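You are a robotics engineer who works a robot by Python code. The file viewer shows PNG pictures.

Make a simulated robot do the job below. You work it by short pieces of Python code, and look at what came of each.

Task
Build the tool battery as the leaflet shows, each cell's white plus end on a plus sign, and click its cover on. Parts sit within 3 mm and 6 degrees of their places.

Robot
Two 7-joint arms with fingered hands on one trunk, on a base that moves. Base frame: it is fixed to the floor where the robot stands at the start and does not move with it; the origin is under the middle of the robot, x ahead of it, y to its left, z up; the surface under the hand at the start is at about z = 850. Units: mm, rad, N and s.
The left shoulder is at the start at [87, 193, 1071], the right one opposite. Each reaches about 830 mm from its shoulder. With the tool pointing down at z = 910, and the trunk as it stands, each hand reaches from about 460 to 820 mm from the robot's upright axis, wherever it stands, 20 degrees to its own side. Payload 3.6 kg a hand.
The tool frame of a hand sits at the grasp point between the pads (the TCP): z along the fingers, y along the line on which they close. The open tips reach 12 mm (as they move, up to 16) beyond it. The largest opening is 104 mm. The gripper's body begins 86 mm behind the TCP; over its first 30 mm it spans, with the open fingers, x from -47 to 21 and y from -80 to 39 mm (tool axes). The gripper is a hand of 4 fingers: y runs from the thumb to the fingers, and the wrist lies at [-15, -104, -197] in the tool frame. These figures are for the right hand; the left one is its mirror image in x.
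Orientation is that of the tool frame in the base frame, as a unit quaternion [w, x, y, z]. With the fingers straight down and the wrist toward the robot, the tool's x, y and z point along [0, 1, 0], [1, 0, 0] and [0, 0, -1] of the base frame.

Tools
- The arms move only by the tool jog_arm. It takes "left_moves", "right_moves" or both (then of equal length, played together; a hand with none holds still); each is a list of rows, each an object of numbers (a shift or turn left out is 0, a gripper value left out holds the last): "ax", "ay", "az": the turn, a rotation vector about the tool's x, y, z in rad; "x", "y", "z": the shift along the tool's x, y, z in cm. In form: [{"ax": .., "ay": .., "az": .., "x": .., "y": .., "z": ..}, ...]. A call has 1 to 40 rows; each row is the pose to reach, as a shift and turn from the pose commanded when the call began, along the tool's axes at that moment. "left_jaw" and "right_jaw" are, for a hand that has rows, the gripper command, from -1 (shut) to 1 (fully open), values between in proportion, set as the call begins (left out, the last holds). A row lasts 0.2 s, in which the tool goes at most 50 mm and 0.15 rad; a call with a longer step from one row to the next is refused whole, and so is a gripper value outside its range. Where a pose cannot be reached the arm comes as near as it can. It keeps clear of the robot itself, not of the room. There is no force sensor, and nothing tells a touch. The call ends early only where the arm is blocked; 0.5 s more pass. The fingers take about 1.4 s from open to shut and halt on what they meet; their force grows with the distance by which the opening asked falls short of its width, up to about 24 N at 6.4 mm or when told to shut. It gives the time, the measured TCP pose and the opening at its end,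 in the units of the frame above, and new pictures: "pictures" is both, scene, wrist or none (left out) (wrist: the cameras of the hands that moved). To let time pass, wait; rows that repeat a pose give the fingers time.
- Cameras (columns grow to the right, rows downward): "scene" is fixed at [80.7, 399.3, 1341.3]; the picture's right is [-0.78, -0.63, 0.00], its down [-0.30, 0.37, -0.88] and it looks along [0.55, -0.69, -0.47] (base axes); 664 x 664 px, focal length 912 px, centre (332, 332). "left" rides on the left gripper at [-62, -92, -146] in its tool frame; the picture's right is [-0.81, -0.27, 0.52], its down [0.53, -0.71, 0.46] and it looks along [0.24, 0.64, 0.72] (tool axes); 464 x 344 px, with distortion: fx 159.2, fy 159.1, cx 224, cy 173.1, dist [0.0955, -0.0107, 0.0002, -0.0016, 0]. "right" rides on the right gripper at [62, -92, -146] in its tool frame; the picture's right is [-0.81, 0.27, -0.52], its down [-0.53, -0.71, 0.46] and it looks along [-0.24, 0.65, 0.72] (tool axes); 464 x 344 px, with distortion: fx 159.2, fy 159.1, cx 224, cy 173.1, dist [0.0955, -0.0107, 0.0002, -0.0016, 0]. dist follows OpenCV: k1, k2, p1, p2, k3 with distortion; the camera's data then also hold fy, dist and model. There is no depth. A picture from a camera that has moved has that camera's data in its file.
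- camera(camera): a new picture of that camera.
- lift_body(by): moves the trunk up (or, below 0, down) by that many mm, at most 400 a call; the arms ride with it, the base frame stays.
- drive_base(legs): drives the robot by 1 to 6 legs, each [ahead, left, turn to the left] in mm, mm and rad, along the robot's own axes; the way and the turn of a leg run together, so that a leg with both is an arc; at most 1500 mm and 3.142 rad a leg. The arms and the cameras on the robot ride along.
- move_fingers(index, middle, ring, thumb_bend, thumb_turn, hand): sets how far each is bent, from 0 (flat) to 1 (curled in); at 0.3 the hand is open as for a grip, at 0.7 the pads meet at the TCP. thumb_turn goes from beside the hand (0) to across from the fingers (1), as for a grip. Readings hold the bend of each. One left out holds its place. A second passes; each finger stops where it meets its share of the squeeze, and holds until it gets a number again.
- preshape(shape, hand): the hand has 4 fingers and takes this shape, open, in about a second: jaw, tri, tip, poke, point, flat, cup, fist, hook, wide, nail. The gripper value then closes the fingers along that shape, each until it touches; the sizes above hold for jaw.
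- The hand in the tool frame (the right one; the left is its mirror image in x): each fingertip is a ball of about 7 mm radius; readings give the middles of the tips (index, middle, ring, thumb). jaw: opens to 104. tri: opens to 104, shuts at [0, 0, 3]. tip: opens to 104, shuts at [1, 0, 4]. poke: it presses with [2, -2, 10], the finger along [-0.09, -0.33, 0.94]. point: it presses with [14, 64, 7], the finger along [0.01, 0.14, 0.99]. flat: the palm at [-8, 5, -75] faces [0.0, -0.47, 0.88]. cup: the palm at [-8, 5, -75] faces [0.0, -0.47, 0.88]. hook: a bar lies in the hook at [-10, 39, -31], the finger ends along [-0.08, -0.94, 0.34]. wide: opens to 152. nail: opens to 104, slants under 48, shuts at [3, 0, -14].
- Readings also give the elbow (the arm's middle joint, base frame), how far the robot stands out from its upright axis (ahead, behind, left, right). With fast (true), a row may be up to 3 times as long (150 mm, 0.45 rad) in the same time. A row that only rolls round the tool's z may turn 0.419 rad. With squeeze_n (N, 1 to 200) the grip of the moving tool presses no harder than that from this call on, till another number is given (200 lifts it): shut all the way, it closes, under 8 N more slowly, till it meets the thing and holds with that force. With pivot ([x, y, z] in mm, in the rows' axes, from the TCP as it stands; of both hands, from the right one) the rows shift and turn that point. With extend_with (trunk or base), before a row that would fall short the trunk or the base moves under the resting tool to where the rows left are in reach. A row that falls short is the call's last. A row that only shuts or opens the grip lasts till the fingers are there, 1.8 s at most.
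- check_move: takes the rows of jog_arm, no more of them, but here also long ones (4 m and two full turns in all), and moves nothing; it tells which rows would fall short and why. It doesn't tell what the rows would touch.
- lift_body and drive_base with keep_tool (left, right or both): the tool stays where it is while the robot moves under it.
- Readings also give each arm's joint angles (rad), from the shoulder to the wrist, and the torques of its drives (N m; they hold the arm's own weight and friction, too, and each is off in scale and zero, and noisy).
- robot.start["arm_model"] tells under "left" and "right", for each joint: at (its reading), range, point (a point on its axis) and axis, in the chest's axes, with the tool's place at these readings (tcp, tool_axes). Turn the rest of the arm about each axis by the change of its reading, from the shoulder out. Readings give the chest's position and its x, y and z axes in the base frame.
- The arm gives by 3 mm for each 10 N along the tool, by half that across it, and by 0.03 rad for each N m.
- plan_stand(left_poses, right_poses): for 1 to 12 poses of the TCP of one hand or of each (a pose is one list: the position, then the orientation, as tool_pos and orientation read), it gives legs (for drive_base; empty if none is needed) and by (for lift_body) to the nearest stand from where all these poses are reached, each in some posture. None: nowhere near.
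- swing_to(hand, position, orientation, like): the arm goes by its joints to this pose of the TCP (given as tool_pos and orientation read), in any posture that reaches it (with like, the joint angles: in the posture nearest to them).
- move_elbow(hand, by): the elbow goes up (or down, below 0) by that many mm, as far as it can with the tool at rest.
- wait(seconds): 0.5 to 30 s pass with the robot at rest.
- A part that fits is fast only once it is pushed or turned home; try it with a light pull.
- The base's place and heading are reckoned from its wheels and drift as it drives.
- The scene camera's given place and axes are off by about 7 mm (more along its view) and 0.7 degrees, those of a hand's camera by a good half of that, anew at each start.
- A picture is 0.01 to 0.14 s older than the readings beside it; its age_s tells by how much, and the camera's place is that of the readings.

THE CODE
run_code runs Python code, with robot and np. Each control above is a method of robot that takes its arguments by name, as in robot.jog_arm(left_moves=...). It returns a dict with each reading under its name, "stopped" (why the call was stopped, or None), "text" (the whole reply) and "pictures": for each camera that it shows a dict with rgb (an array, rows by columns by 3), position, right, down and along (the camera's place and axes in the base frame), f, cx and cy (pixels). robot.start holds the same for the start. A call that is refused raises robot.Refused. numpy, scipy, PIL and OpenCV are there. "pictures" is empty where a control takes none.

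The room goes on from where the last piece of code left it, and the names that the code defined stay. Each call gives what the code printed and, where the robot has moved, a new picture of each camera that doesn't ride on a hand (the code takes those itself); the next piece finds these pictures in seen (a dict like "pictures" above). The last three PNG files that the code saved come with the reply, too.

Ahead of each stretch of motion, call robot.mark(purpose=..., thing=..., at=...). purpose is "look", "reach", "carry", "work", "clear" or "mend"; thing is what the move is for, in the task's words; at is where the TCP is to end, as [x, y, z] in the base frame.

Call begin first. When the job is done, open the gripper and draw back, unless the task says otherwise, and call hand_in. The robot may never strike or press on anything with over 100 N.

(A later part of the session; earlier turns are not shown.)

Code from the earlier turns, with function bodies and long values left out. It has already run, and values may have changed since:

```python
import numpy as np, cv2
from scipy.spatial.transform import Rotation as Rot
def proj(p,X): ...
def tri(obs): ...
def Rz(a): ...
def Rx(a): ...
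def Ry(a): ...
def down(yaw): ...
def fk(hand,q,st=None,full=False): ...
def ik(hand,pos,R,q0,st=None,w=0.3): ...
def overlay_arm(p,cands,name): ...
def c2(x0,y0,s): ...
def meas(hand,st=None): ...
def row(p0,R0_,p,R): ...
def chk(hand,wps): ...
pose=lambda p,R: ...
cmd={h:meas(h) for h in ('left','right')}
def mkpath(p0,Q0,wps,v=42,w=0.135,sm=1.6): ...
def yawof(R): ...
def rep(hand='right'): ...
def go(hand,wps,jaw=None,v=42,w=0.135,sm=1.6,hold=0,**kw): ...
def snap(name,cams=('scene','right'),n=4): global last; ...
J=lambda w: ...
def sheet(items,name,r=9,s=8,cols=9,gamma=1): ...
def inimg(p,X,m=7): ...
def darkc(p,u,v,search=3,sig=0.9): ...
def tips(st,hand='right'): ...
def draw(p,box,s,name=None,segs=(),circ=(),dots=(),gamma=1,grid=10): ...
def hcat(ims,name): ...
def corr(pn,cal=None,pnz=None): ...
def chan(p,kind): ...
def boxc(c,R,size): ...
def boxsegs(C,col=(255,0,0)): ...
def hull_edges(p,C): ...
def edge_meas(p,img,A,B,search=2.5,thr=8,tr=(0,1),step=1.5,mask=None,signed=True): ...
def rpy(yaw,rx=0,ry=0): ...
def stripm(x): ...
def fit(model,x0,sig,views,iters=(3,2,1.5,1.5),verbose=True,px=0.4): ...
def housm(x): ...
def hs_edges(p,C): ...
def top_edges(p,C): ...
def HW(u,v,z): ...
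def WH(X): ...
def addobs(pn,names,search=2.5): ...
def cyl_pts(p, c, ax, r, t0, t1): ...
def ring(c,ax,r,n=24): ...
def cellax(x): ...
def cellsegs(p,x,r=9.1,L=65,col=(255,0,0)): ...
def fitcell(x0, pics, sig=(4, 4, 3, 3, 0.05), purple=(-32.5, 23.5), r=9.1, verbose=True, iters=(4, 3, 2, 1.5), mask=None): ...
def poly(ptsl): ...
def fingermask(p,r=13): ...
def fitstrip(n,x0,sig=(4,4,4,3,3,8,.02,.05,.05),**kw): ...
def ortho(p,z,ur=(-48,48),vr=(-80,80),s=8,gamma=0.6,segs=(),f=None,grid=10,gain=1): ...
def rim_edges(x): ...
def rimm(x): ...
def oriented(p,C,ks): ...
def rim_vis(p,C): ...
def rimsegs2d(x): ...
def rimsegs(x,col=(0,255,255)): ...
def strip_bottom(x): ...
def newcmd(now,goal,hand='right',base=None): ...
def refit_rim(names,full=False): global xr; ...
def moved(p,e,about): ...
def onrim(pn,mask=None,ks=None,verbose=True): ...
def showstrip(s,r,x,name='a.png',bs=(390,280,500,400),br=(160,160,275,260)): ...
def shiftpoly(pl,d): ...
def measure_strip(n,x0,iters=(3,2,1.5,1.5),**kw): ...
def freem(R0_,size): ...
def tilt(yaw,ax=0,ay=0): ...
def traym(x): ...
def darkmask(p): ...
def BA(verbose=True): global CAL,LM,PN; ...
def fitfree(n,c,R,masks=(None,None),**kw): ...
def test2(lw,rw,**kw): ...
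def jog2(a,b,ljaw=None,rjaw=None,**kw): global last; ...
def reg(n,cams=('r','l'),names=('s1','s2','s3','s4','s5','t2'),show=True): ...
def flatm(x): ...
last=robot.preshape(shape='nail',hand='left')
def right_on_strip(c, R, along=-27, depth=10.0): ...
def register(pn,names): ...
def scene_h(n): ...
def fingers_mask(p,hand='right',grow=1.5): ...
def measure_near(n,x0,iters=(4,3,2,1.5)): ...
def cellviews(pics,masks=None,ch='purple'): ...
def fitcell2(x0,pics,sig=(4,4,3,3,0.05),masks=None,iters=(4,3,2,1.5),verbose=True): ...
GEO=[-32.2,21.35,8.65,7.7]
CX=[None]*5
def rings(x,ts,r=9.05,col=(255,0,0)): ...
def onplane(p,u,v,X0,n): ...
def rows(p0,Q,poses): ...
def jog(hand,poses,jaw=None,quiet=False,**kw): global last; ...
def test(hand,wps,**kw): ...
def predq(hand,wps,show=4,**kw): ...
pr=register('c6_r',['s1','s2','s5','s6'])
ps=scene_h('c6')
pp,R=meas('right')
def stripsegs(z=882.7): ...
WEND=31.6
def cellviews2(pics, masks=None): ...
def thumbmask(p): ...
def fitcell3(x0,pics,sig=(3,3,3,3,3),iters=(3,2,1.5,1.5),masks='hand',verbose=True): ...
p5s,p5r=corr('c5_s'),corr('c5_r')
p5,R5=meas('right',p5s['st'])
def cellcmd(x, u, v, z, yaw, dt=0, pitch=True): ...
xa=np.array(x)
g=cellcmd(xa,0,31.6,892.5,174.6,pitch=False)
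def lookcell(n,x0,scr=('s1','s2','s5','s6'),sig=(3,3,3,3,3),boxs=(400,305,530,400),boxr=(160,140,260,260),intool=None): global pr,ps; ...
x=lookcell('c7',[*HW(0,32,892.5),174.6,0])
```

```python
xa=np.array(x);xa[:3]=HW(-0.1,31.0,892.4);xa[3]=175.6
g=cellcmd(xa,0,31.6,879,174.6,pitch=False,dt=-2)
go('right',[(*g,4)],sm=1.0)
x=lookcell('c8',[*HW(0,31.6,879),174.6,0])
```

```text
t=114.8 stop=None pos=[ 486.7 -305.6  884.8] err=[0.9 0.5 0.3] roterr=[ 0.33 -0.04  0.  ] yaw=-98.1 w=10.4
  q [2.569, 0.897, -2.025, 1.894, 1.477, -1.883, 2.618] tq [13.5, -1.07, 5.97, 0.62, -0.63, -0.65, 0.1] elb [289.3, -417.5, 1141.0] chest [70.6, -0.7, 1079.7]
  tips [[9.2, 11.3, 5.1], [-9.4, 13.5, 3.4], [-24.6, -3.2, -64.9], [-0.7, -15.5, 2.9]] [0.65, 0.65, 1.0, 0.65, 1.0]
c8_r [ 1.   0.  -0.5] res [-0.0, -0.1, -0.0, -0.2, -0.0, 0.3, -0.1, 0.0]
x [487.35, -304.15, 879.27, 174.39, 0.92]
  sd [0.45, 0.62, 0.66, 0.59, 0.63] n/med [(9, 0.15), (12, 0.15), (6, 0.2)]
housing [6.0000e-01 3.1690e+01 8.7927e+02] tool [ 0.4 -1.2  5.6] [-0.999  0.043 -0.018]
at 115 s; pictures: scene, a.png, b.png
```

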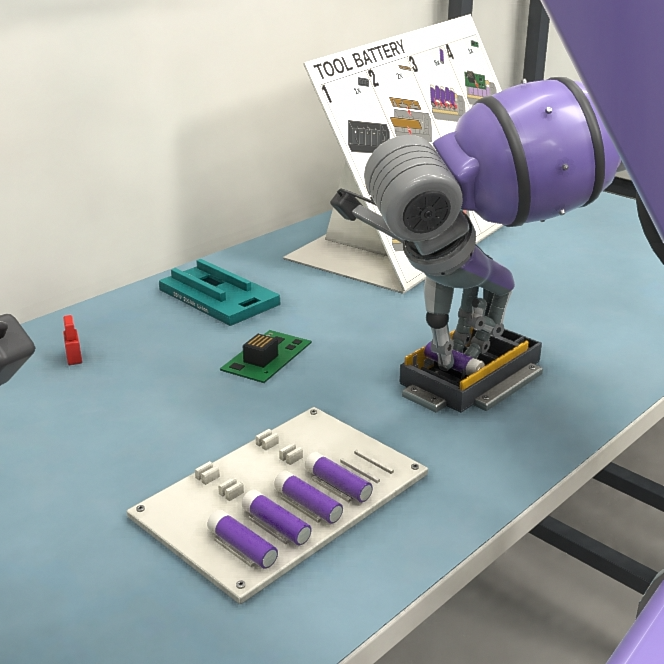

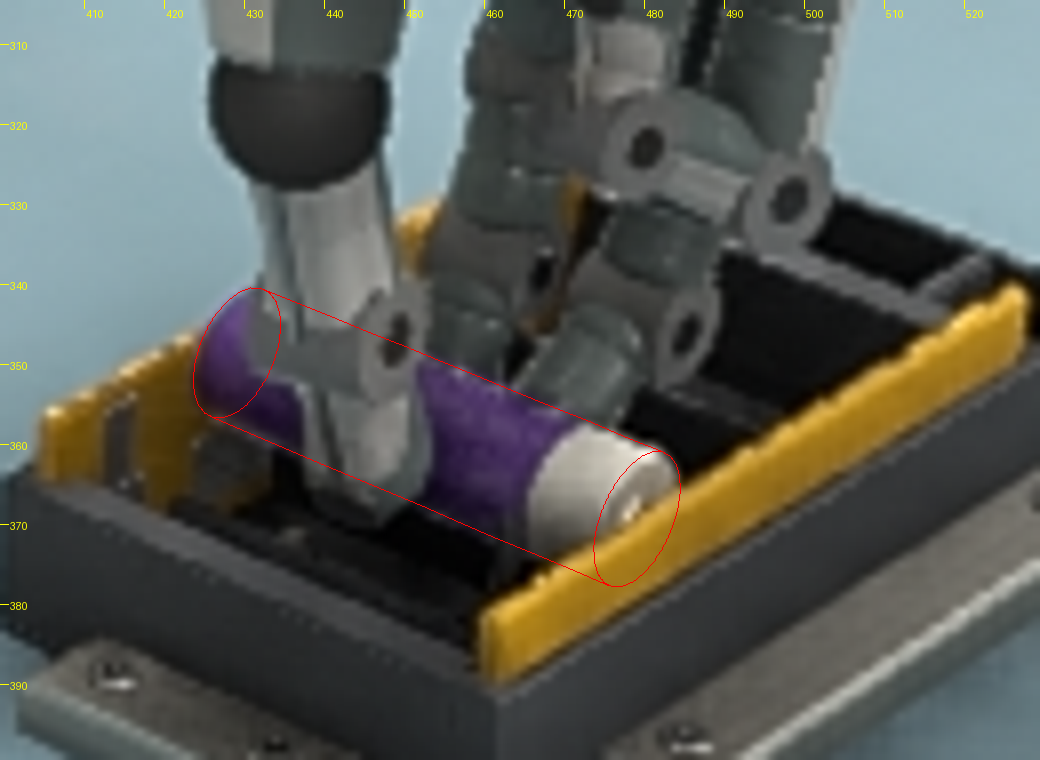

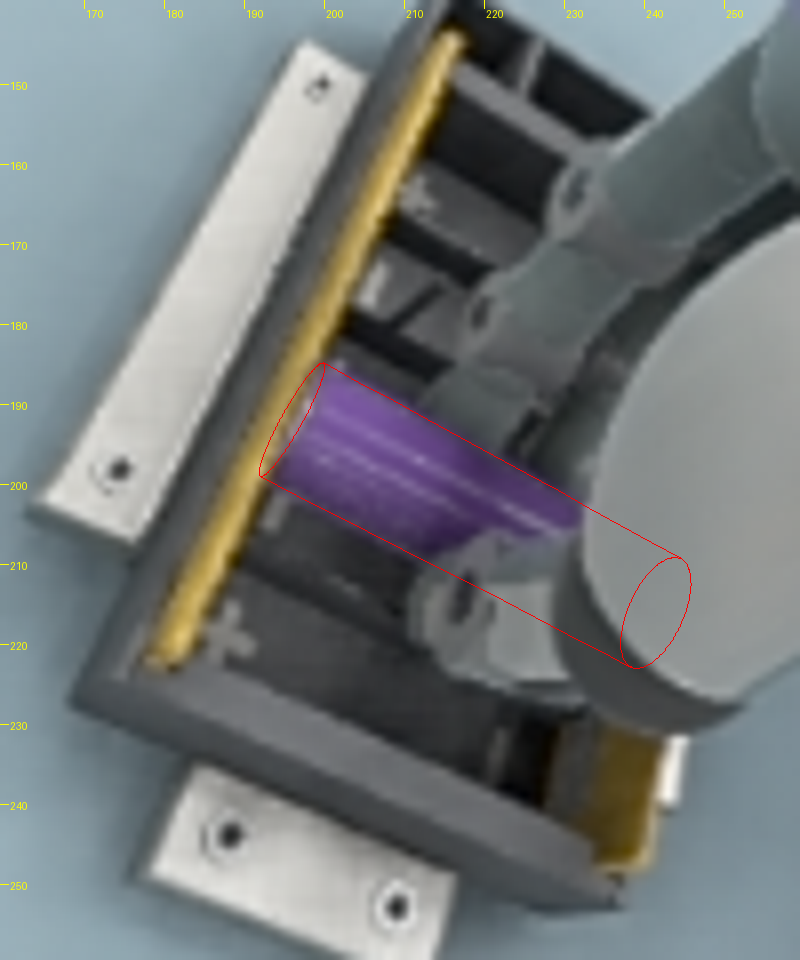

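```python
xa=np.array(x);xa[:3]=HW(0.6,31.7,879.3);xa[3]=174.6
g=cellcmd(xa,0,31.8,869,174.6,pitch=False,dt=-2)
go('right',[(*g,4)],sm=1.0)
x=lookcell('c9',[*HW(0,31.8,869),174.6,0],sig=(1,1,1,1,1))
```

```text
t=115.9 stop=None pos=[ 485.6 -304.6  874.3] err=[0.4 1.1 0.1] roterr=[ 0.03 -0.05  0.  ] yaw=-98.1 w=10.4
  q [2.545, 0.873, -2.039, 1.895, 1.456, -1.89, 2.646] tq [13.57, -0.86, 6.03, 0.17, -0.59, -0.68, 0.04] elb [296.8, -415.9, 1137.3] chest [70.7, -0.6, 1079.7]
  tips [[9.2, 11.3, 5.1], [-9.4, 13.5, 3.4], [-24.6, -3.2, -64.9], [-0.7, -15.5, 2.9]] [0.65, 0.65, 1.0, 0.65, 1.0]
c9_r [ 0.3 -0.5  0.1] res [0.0, -0.1, -0.1, -0.0, 0.0, 0.2, -0.0, -0.2]
x [486.7, -303.62, 869.51, 175.52, 0.16]
  sd [0.37, 0.53, 0.57, 0.61, 0.67] n/med [(7, 0.11), (8, 0.05), (3, 0.07)]
housing [-1.0000e-01  3.2160e+01  8.6951e+02] tool [ 0.9 -1.   4.8] [-0.998  0.064 -0.005]
at 116 s; pictures: scene, a.png, b.png
```

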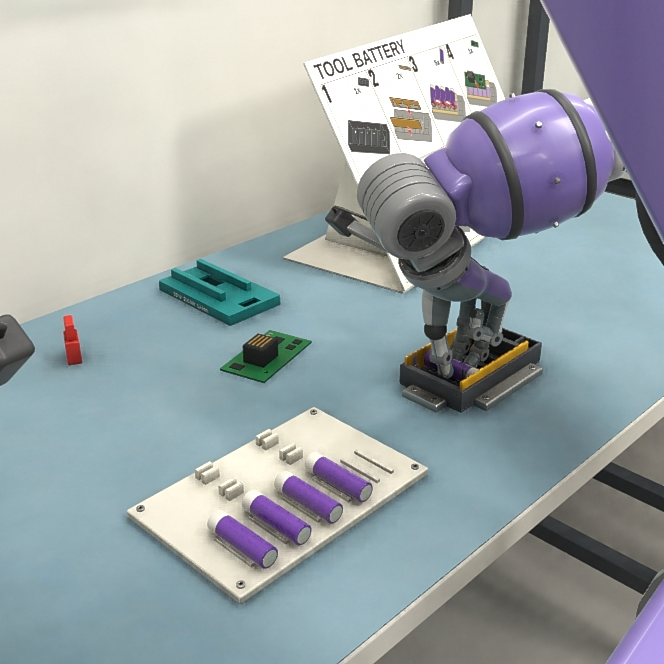

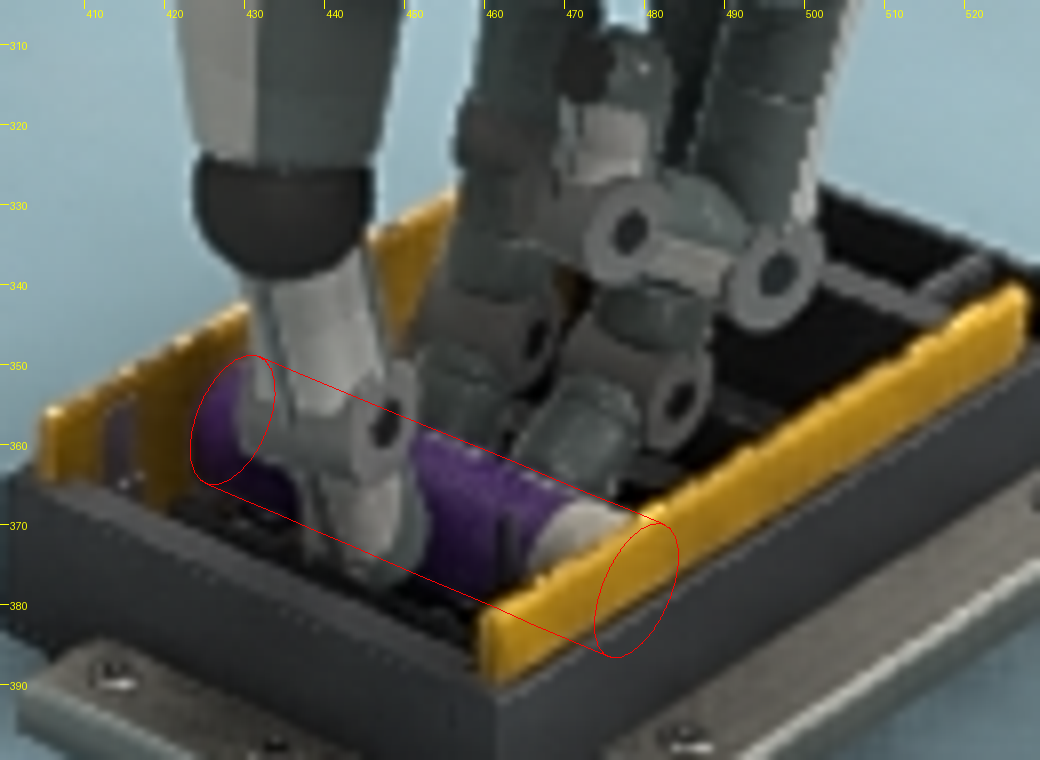

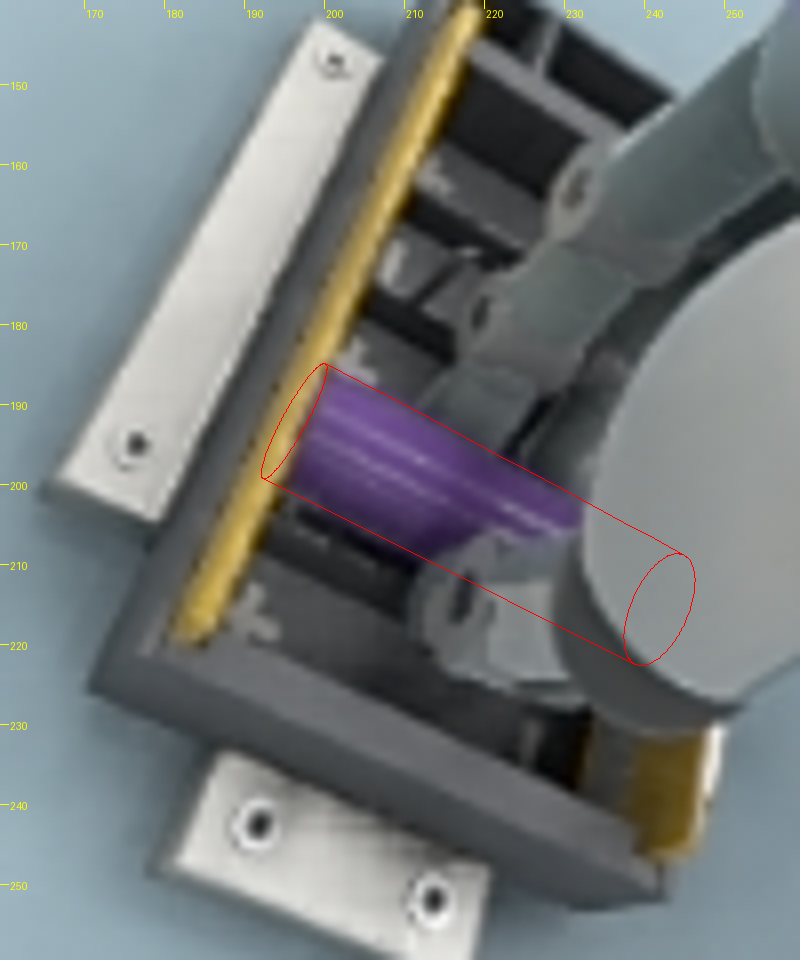

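```python
p,R=cmd['right']
robot.mark(purpose='clear',thing='cell',at=(p+[0,0,32]).tolist())
jog('right',[(p,R)]*2+mkpath(p,R,[(p+[0,0,32],R,12)],sm=1.0),jaw=J(21))
x=lookcell('c10',[*HW(0,31.9,863.4),174.6,0],sig=(1,2,3,1,1))
```

```text
t=118.3 stop=None pos=[ 485.5 -305.1  907.2] err=[0.3 0.6 1. ] roterr=[ 0.15 -0.05  0.  ] yaw=-98.1 w=19.6
  q [2.594, 0.878, -1.998, 1.89, 1.494, -1.951, 2.615] tq [13.59, -1.7, 6.09, 0.01, -0.52, -0.73, 0.04] elb [290.5, -414.2, 1148.0] chest [70.5, -0.6, 1079.7]
  tips [[8.9, 17.2, 4.2], [-8.0, 17.1, 4.1], [-24.7, -6.6, -56.2], [-0.4, -19.7, 2.6]] [0.62, 0.62, 0.95, 0.62, 1.0]
c10_r [-0.7  0.  -0. ] res [0.1, -0.1, -0.1, 0.0, 0.1, 0.1, -0.0, -0.0]
x [487.0, -303.51, 862.84, 175.16, 0.02]
  sd [0.22, 0.22, 0.2, 0.45, 0.38] n/med [(36, 0.12), (25, 0.04), 0]
housing [1.9000e-01 3.2300e+01 8.6284e+02] tool [ 1.2 -0.9 44.4] [-0.998  0.058 -0.002]
at 118 s; pictures: scene, a.png, b.png
```

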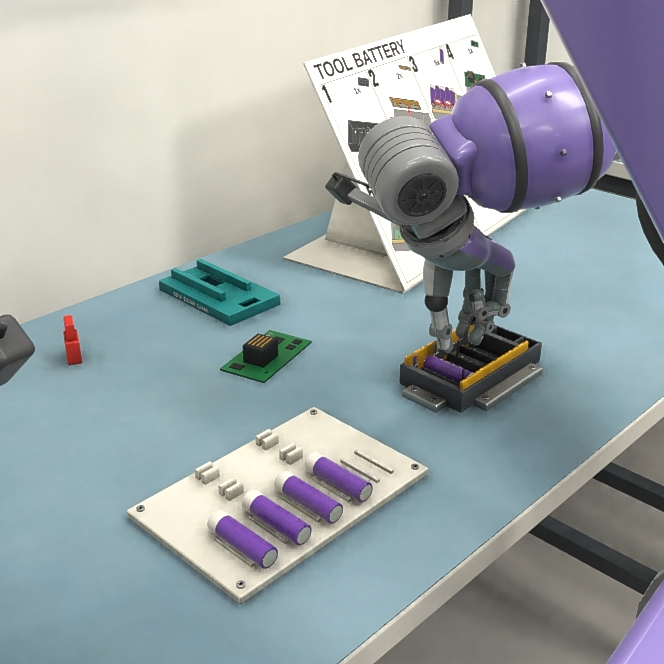

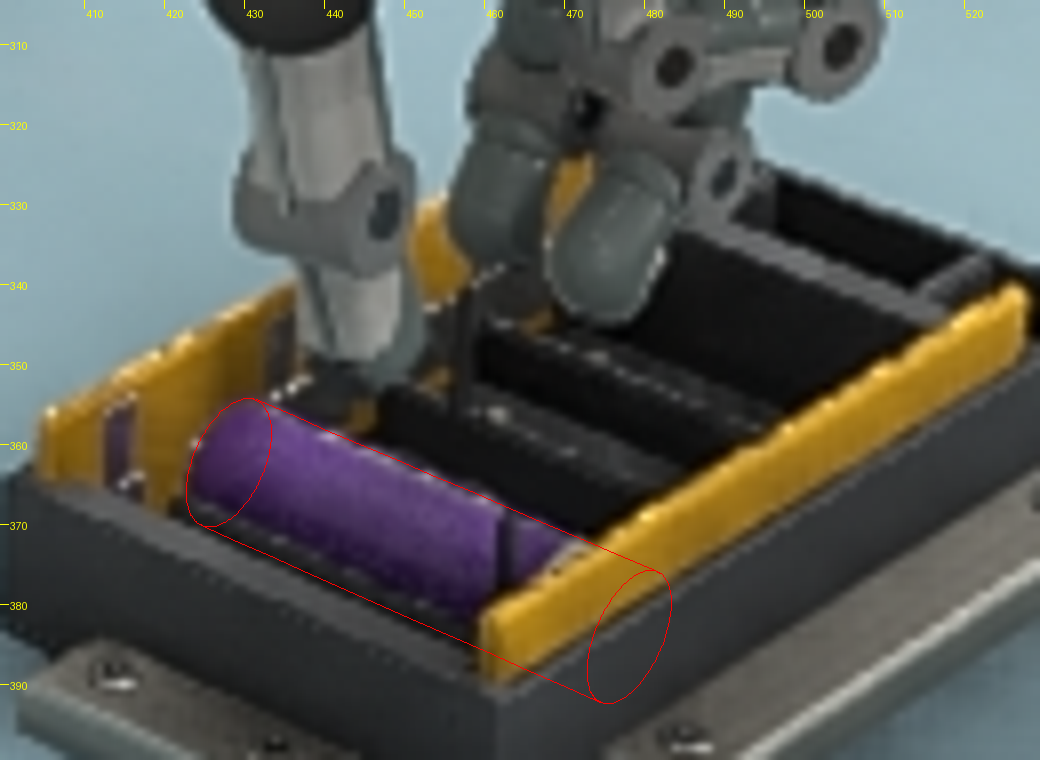

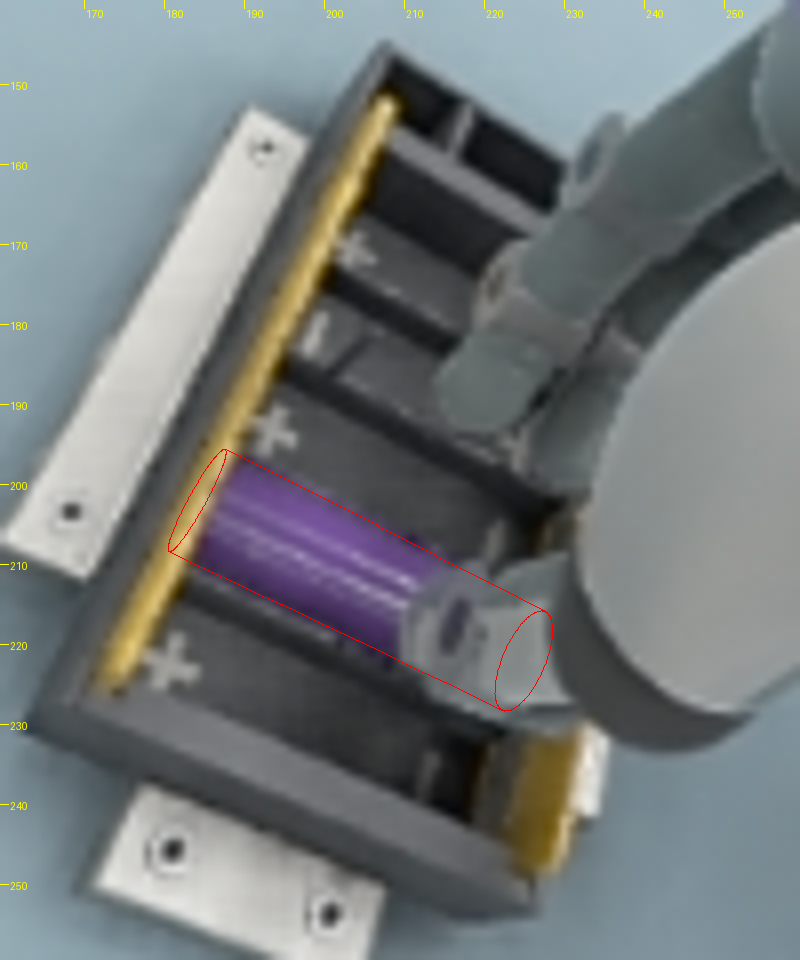

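```python
SEAT={2:x.copy()}
def traycell(i,n):
    p=corr(n+'_s');return fitcell2(CX[i],[p],sig=(2,2,.02,2,.01),iters=(3,2,1.5))
def pickcell(i,n,via,jaw=22.5):
    x=traycell(i,n);Rp=tilt(x[3]+90-3.2,-7);pg=np.r_[x[:2],867.7]-Rp@[0.3,-0.8,5.0]
    wps=via+[(pg+[0,-1,27],Rp),(pg+[0,0,12],Rp,12),(pg,Rp,7)]
    test('right',wps)
    robot.mark(purpose='reach',thing='cell',at=pg.tolist())
    go('right',wps,jaw=J(jaw),sm=1.3)
    dz=last['right_tool_pos'][2]-pg[2]
    if dz<1.9: jog('right',[cmd['right']],jaw=-1,squeeze_n=8)
    else: print('stands high',dz)
    return x
def lookgrip(n,x0,scr=('t2','t3')):
    global ps,pr
    snap(n,('scene','right'));pr=register(n+'_r',list(scr));ps=corr(n+'_s')
    pp,R=meas('right');x=fitcell3(x0,[ps,pr]);print('tool',(R.T@(x[:3]-pp)).round(1),(R.T@cellax(x)).round(3))
    u,v=proj(ps,x[:3])[0].astype(int);T=tips(last)
    hcat([draw(ps,(u-50,v-60,u+50,v+40),6,segs=cellsegs(ps,x,r=9,L=64)),draw(pr,(170,150,270,250),6,segs=cellsegs(pr,x,r=9,L=64))],'a.png')
    return x
x=pickcell(3,'c10',[((485,-290,920),tilt(-80,8)),((478,-205,925),tilt(-5,8)),((468,-115,915),tilt(62,-4))])
x=lookgrip('d1',x)
```

```text
x [467.18, -88.44, 867.97, -5.36, -0.0]
  sd [0.1, 0.08, 0.02, 0.22, 0.01] n/med [(63, 0.07)]
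29 rows: every row is in reach
t=124.3 stop=None pos=[467.4 -88.8 874.4] err=[-0.1 -0.5  1.6] roterr=[ 0.25  0.05 -0.06] yaw=81.4 w=20.5
  q [2.227, 1.004, -1.696, 1.983, 1.991, -0.812, -0.627] tq [12.61, 1.09, 7.19, 1.4, 0.22, 0.33, 0.04] elb [277.2, -441.3, 1080.5] chest [70.0, -0.3, 1083.1]
  tips [[8.7, 17.7, 3.2], [-8.4, 18.0, 4.2], [-24.7, -6.6, -56.2], [-0.4, -19.7, 2.6]] [0.61, 0.61, 0.95, 0.62, 1.0]
t=125.2 stop=None pos=[467.5 -88.9 874.2] err=[-0.  -0.6  1.4] roterr=[ 0.14  0.06 -0.06] yaw=81.4 w=12.6
  q [2.227, 1.004, -1.696, 1.983, 1.991, -0.812, -0.625] tq [12.14, 0.65, 7.19, 1.69, 0.21, 0.51, 0.02] elb [277.2, -441.3, 1080.5] chest [70.1, -0.3, 1083.1]
  tips [[8.9, 12.9, 3.6], [-8.7, 14.0, 4.0], [-25.1, -6.6, -56.6], [0.3, -15.0, 3.5]] [0.65, 0.64, 0.96, 0.66, 1.0]
d1_r [-1.1  1.6  0.1] res [0.0, -0.0, -0.1, -0.1]
x [467.03, -87.76, 867.43, -5.97, -1.15]
  sd [0.29, 0.38, 0.43, 0.88, 0.96] n/med [(22, 0.13), (17, 0.16), 0]
tool [0.6 0.2 6.9] [-0.999  0.044  0.024]
at 125 s; pictures: scene, a.png
```

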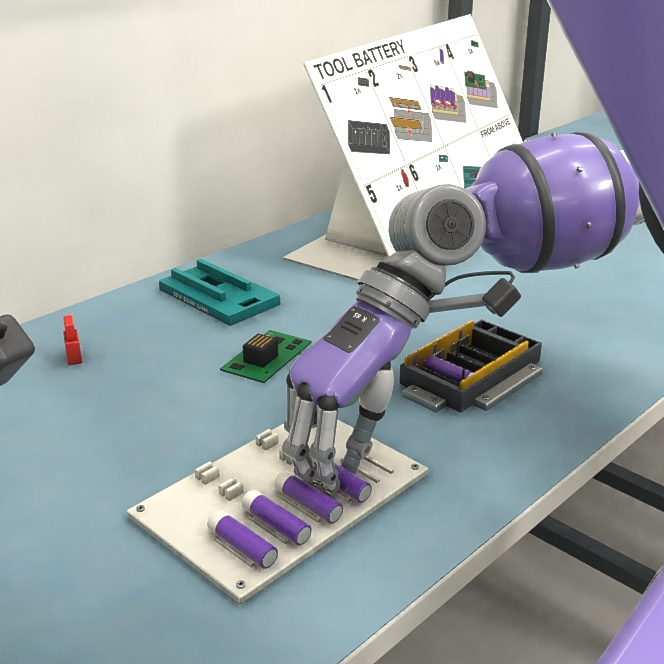

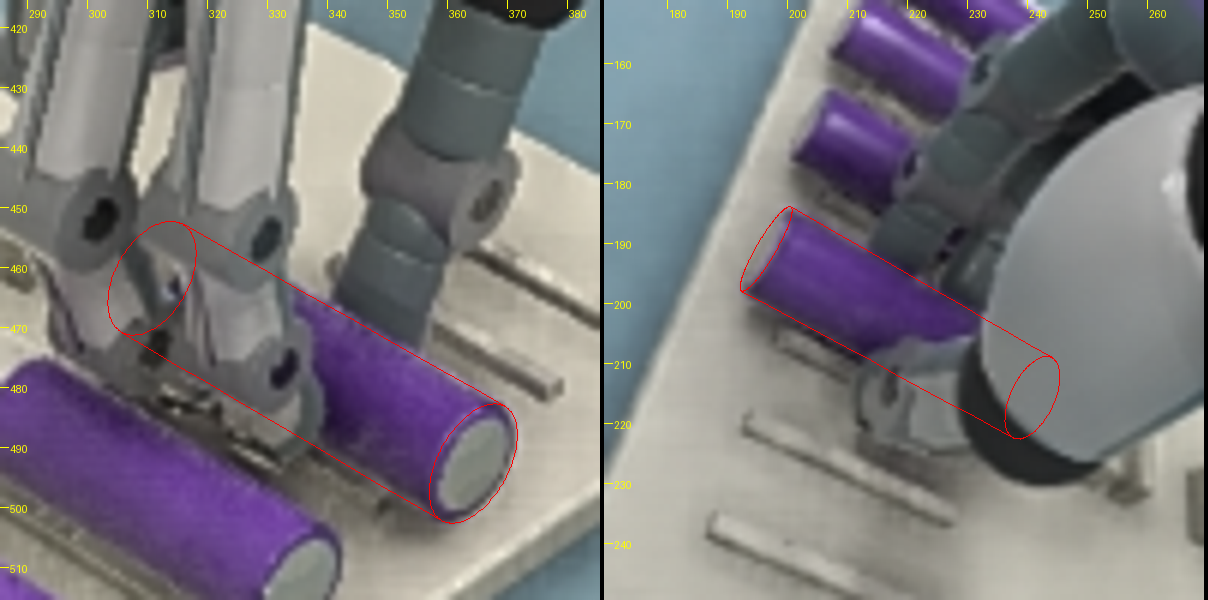

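```python
p,R=cmd['right']
robot.mark(purpose='carry',thing='cell',at=HW(0,-12.1,875).tolist())
go('right',[(p+[0,-1,27],R,11)],sm=1.0)
pp,Rr=meas('right')
x=lookgrip('d2',[*(pp+Rr@[0.5,-0.8,6]),-5.4,0])
def pinsegs(u,v,zt,col=(255,0,0)): return [(HW(u,v,863),HW(u,v,zt),col)]
PIN=[[-19.5,42.9,884],[20,-1.1,884]]
ims=[]
for n in ('c6_r','c8_r','c9_r'):
    q=corr(n);u,v=proj(q,HW(20,-1.1,875))[0].astype(int);ims.append(draw(q,(u-12,v-12,u+12,v+12),16,gamma=0.55,grid=5,dots=[HW(*PIN[1]),HW(20,-1.1,863.3)]))
hcat(ims,'b.png')
ims=[]
for n,k in (('c10',0),('c10',1),('d1',1)):
    q=scene_h(n);u,v=proj(q,HW(*PIN[k][:2],875))[0].astype(int);ims.append(draw(q,(u-12,v-18,u+12,v+18),16,gamma=0.55,grid=5,dots=[HW(*PIN[k]),HW(*PIN[k][:2],863.3)]))
hcat(ims,'c.png')
```

```text
t=126.5 stop=None pos=[467.6 -88.  901.2] err=[0.1 1.3 1.4] roterr=[ 0.24 -0.06 -0.18] yaw=81.3 w=13.0
  q [2.265, 1.007, -1.658, 1.984, 2.021, -0.866, -0.597] tq [12.84, 0.86, 7.06, 1.23, 0.25, 0.44, 0.02] elb [275.9, -441.4, 1087.8] chest [70.1, -0.2, 1083.1]
  tips [[8.9, 12.9, 3.6], [-8.7, 14.0, 4.0], [-25.0, -5.2, -64.9], [0.1, -14.1, 2.7]] [0.65, 0.65, 1.0, 0.65, 1.0]
d2_r [0.4 0.6 0.1] res [0.0, -0.1, 0.0, 0.0]
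x [467.03, -87.42, 895.22, -5.74, 0.26]
  sd [0.31, 0.24, 0.29, 0.72, 0.77] n/med [(35, 0.16), (15, 0.1), 0]
tool [ 0.7 -0.3  6. ] [-0.999  0.052  0.002]
at 127 s; pictures: scene, a.png, b.png, c.png
```

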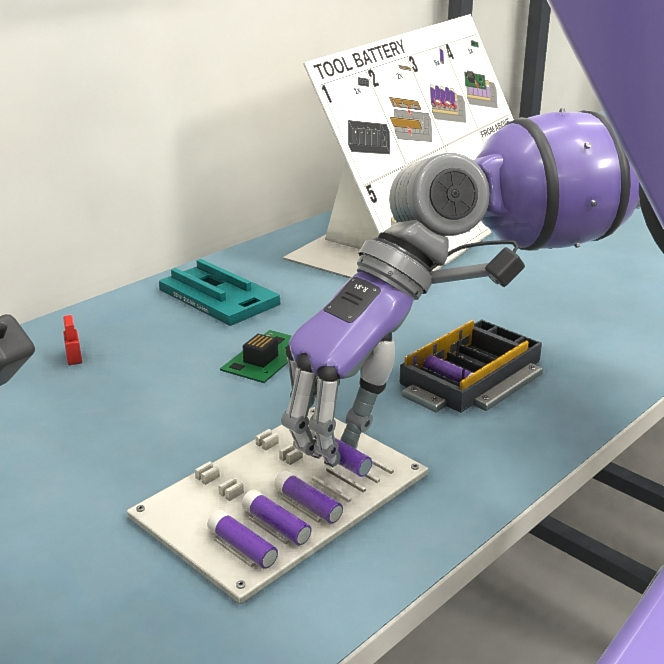

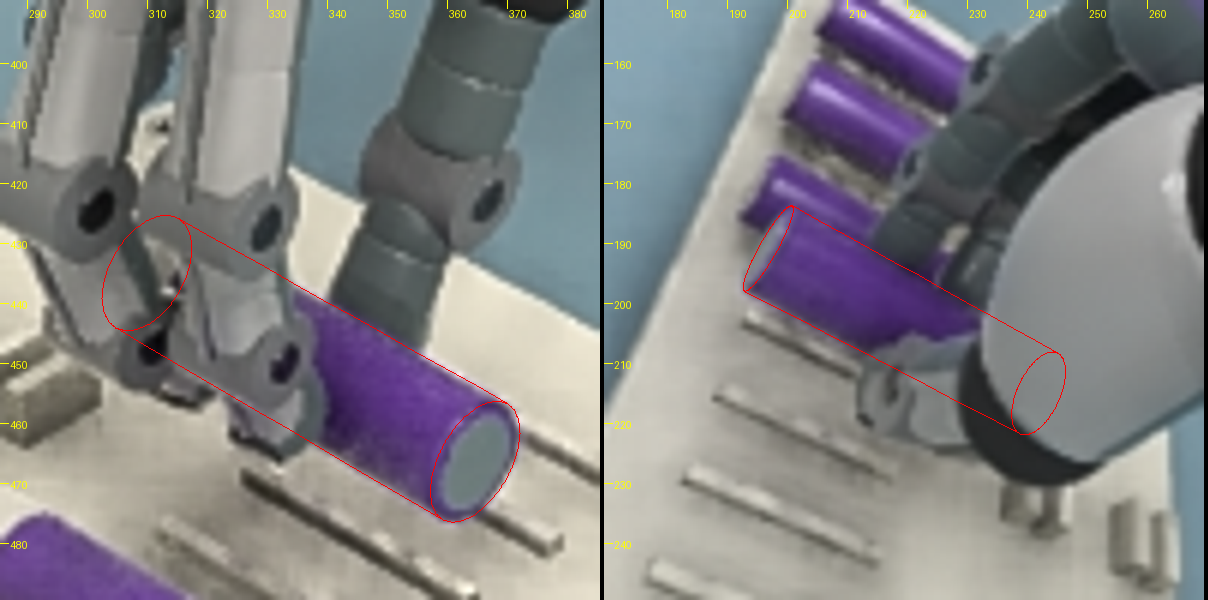

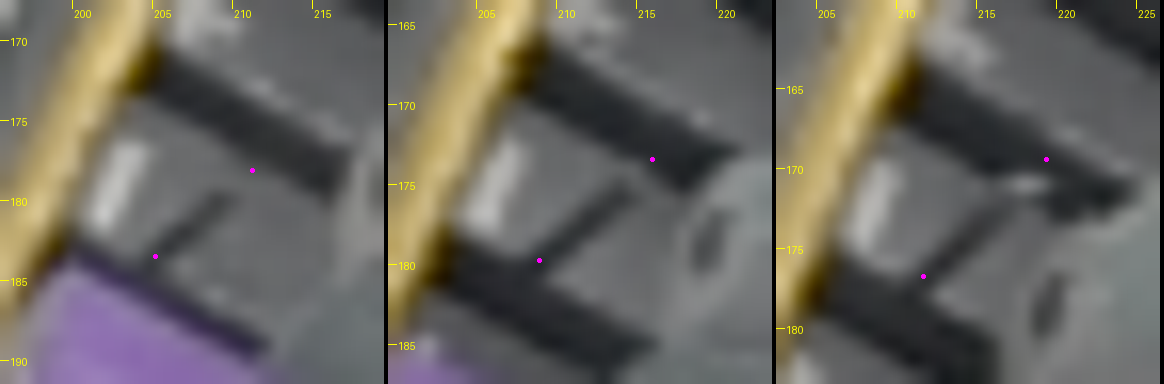

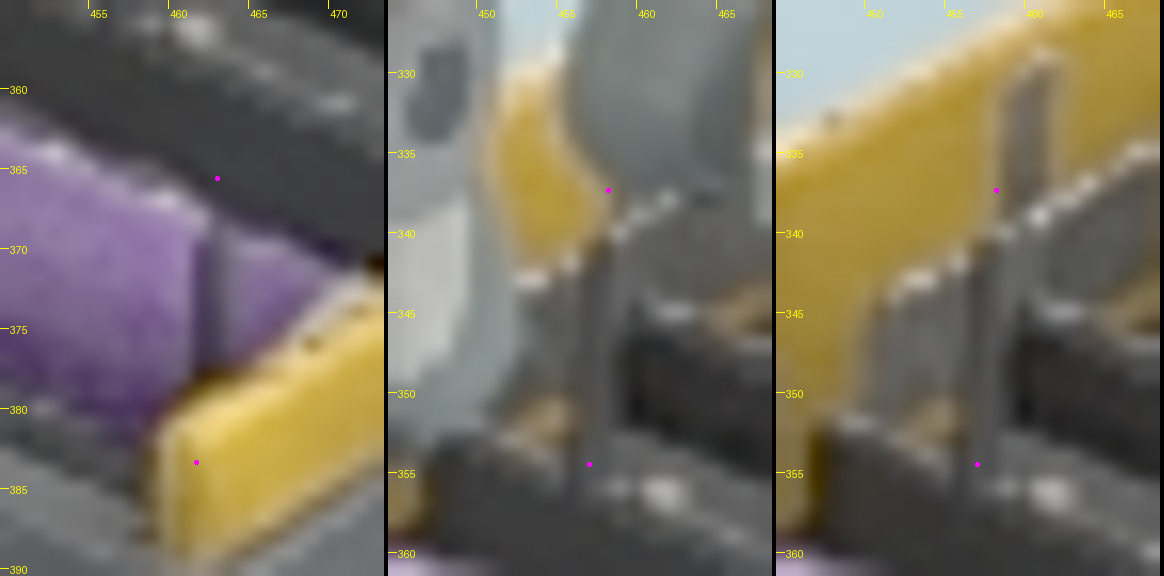

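```python
X,r_=tri([(corr('c6_r'),209.8,179.6),(corr('c8_r'),214.4,175.0),(corr('c9_r'),217.7,171.3),(scene_h('d1'),457.9,340.6),(corr('p3_r'),373,330.5)]);print('far pin',WH(X).round(1),r_)
X,r_=tri([(scene_h('c10'),462.9,368.2),(corr('q1_l'),342.8,142.3),(corr('q8_r'),93,186)]);print('near pin',WH(X).round(1),r_)
inh=np.array([0.5,-0.7,6.0])
Rm=tilt(-98.4,2)
hov=HW(0,-12.6,893.5)-Rm@inh
wp2=[((470,-115,917),tilt(62,-3)),((479,-245,926),tilt(-10,10)),((hov[0],hov[1]+8,914),tilt(-82,7)),(hov,Rm,9)]
test('right',wp2+[(hov-[0,0,24],tilt(-98.4,0))]);q=predq('right',wp2,show=100)
```

```text
far pin [ 2.020e+01 -1.000e-01  8.813e+02] [array([ 0.3, -0.1]), array([ 0.3, -0. ]), array([ 0.3, -0.2]), array([-0.5, -0.6]), array([-1.4, -0.5])]
near pin [-18.7  41.8 879.9] [array([-0. ,  0.3]), array([-0.9, -0.8]), array([-1.2,  0.2])]
26 rows: every row is in reach
0 [ 2.28  1.01 -1.67  2.    1.99 -0.86 -0.54] 0.0 [ 275. -442. 1091.]
25 [ 2.49  1.02 -1.9   1.89  1.36 -1.98  2.49] 0.0 [ 267. -444. 1123.]
at 127 s; pictures: scene
```

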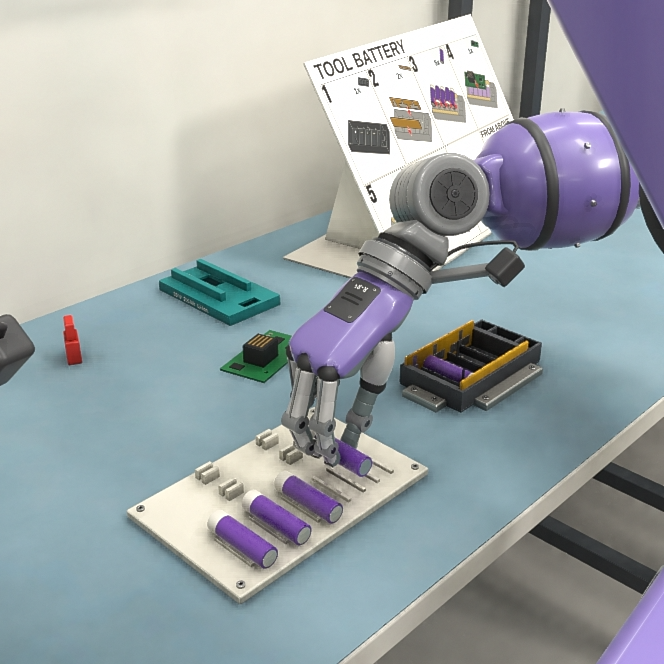

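```python
go('right',wp2)
x=lookcell('d3',[*HW(0,-12.6,893.5),174.6,0],boxs=(420,285,550,385))
```

```text
t=132.1 stop=None pos=[ 481.9 -348.5  900.1] err=[-0.1  0.5  0.6] roterr=[ 0.17 -0.21  0.02] yaw=-98.4 w=13.0
  q [2.546, 1.009, -1.958, 1.888, 1.386, -1.951, 2.503] tq [12.84, -2.44, 6.61, 0.85, -0.67, -0.59, 0.0] elb [264.9, -443.0, 1126.8] chest [69.6, -0.7, 1081.9]
  tips [[8.9, 12.9, 3.6], [-8.7, 14.0, 4.0], [-24.1, -3.3, -66.3], [0.1, -14.1, 2.7]] [0.65, 0.65, 1.0, 0.65, 1.0]
d3_r [-0.5 -1.3 -0.3] res [0.1, -0.2, -0.1, -0.0, 0.1, 0.2, -0.1, 0.0]
x [482.14, -347.86, 893.98, 173.5, -0.97]
  sd [0.28, 0.41, 0.36, 0.57, 0.47] n/med [(12, 0.2), (21, 0.26), (21, 0.23)]
housing [-4.8000e-01 -1.2310e+01  8.9398e+02] tool [ 0.1 -0.4  6.1] [-0.999  0.033  0.012]
at 132 s; pictures: scene, a.png, b.png
```

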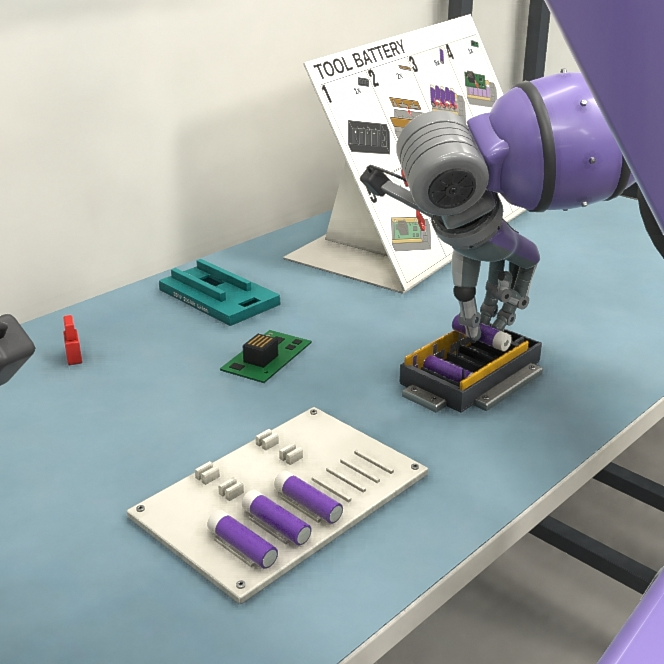

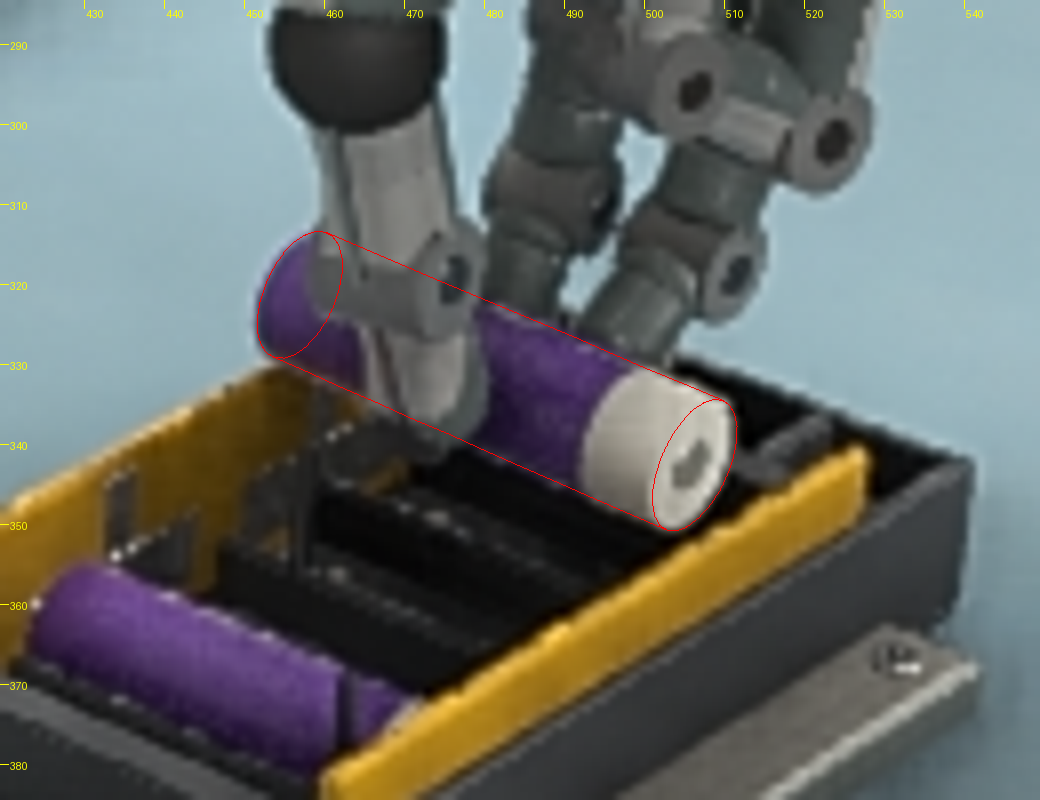

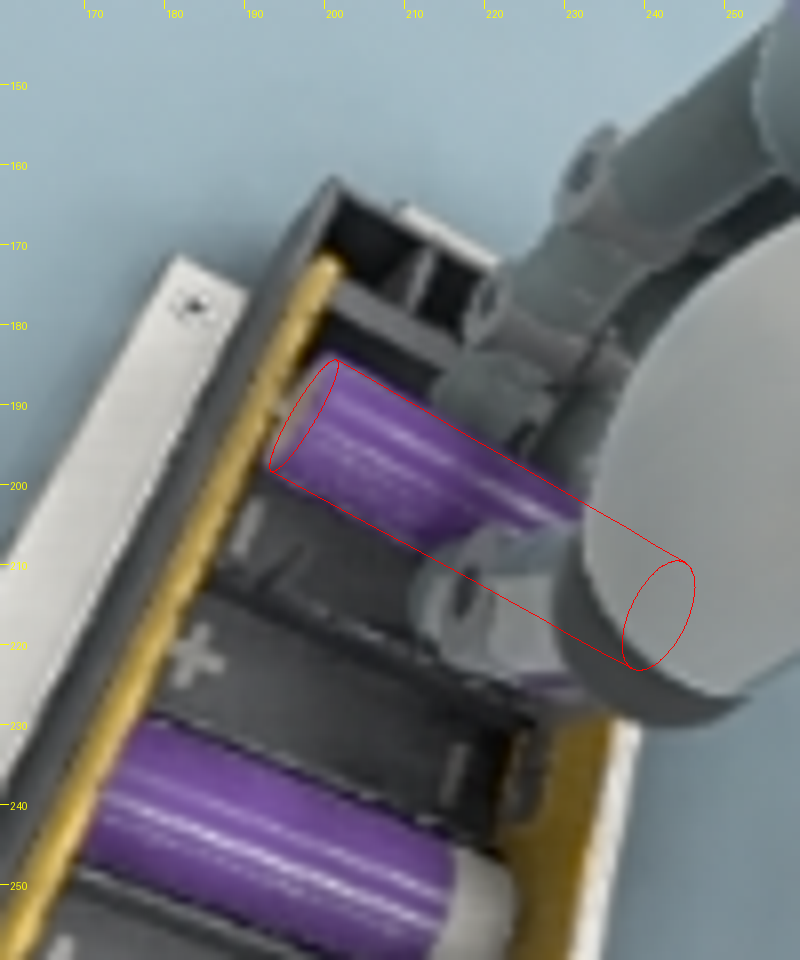

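```python
xa=np.array(x);xa[3]=174.1
g1=cellcmd(xa,-0.2,-12.5,888,174.6,pitch=False,dt=-0.5);g=cellcmd(xa,-0.2,-12.3,869.3,174.6,pitch=False,dt=-2)
go('right',[(*g1,5),(*g,4.5)],sm=1.0)
x=lookcell('d4',[*HW(0,-12.3,869.3),174.6,0],sig=(1,1,1,1,1),boxs=(420,285,550,385))
```

```text
t=133.7 stop=None pos=[ 482.6 -348.1  876. ] err=[0.3 0.7 1.2] roterr=[ 0.46 -0.03 -0.12] yaw=-98.0 w=13.0
  q [2.492, 0.991, -1.976, 1.892, 1.342, -1.927, 2.529] tq [12.57, -0.76, 6.12, 1.1, -0.66, -0.63, 0.14] elb [272.6, -440.1, 1121.0] chest [69.6, -0.7, 1081.9]
  tips [[8.9, 12.9, 3.6], [-8.7, 14.0, 4.0], [-24.1, -3.3, -66.3], [0.1, -14.1, 2.7]] [0.65, 0.65, 1.0, 0.65, 1.0]
d4_r [-0.3 -1.3  0.2] res [0.1, -0.1, -0.0, 0.0, 0.1, 0.1, -0.1, -0.2]
x [483.6, -348.19, 870.03, 174.67, -0.25]
  sd [0.46, 0.57, 0.57, 0.75, 0.74] n/med [(4, 0.12), (9, 0.08), (4, 0.12)]
housing [  1.01 -12.5  870.03] tool [ 1. -0.  6.] [-0.999  0.047  0.005]
at 134 s; pictures: scene, a.png, b.png
```

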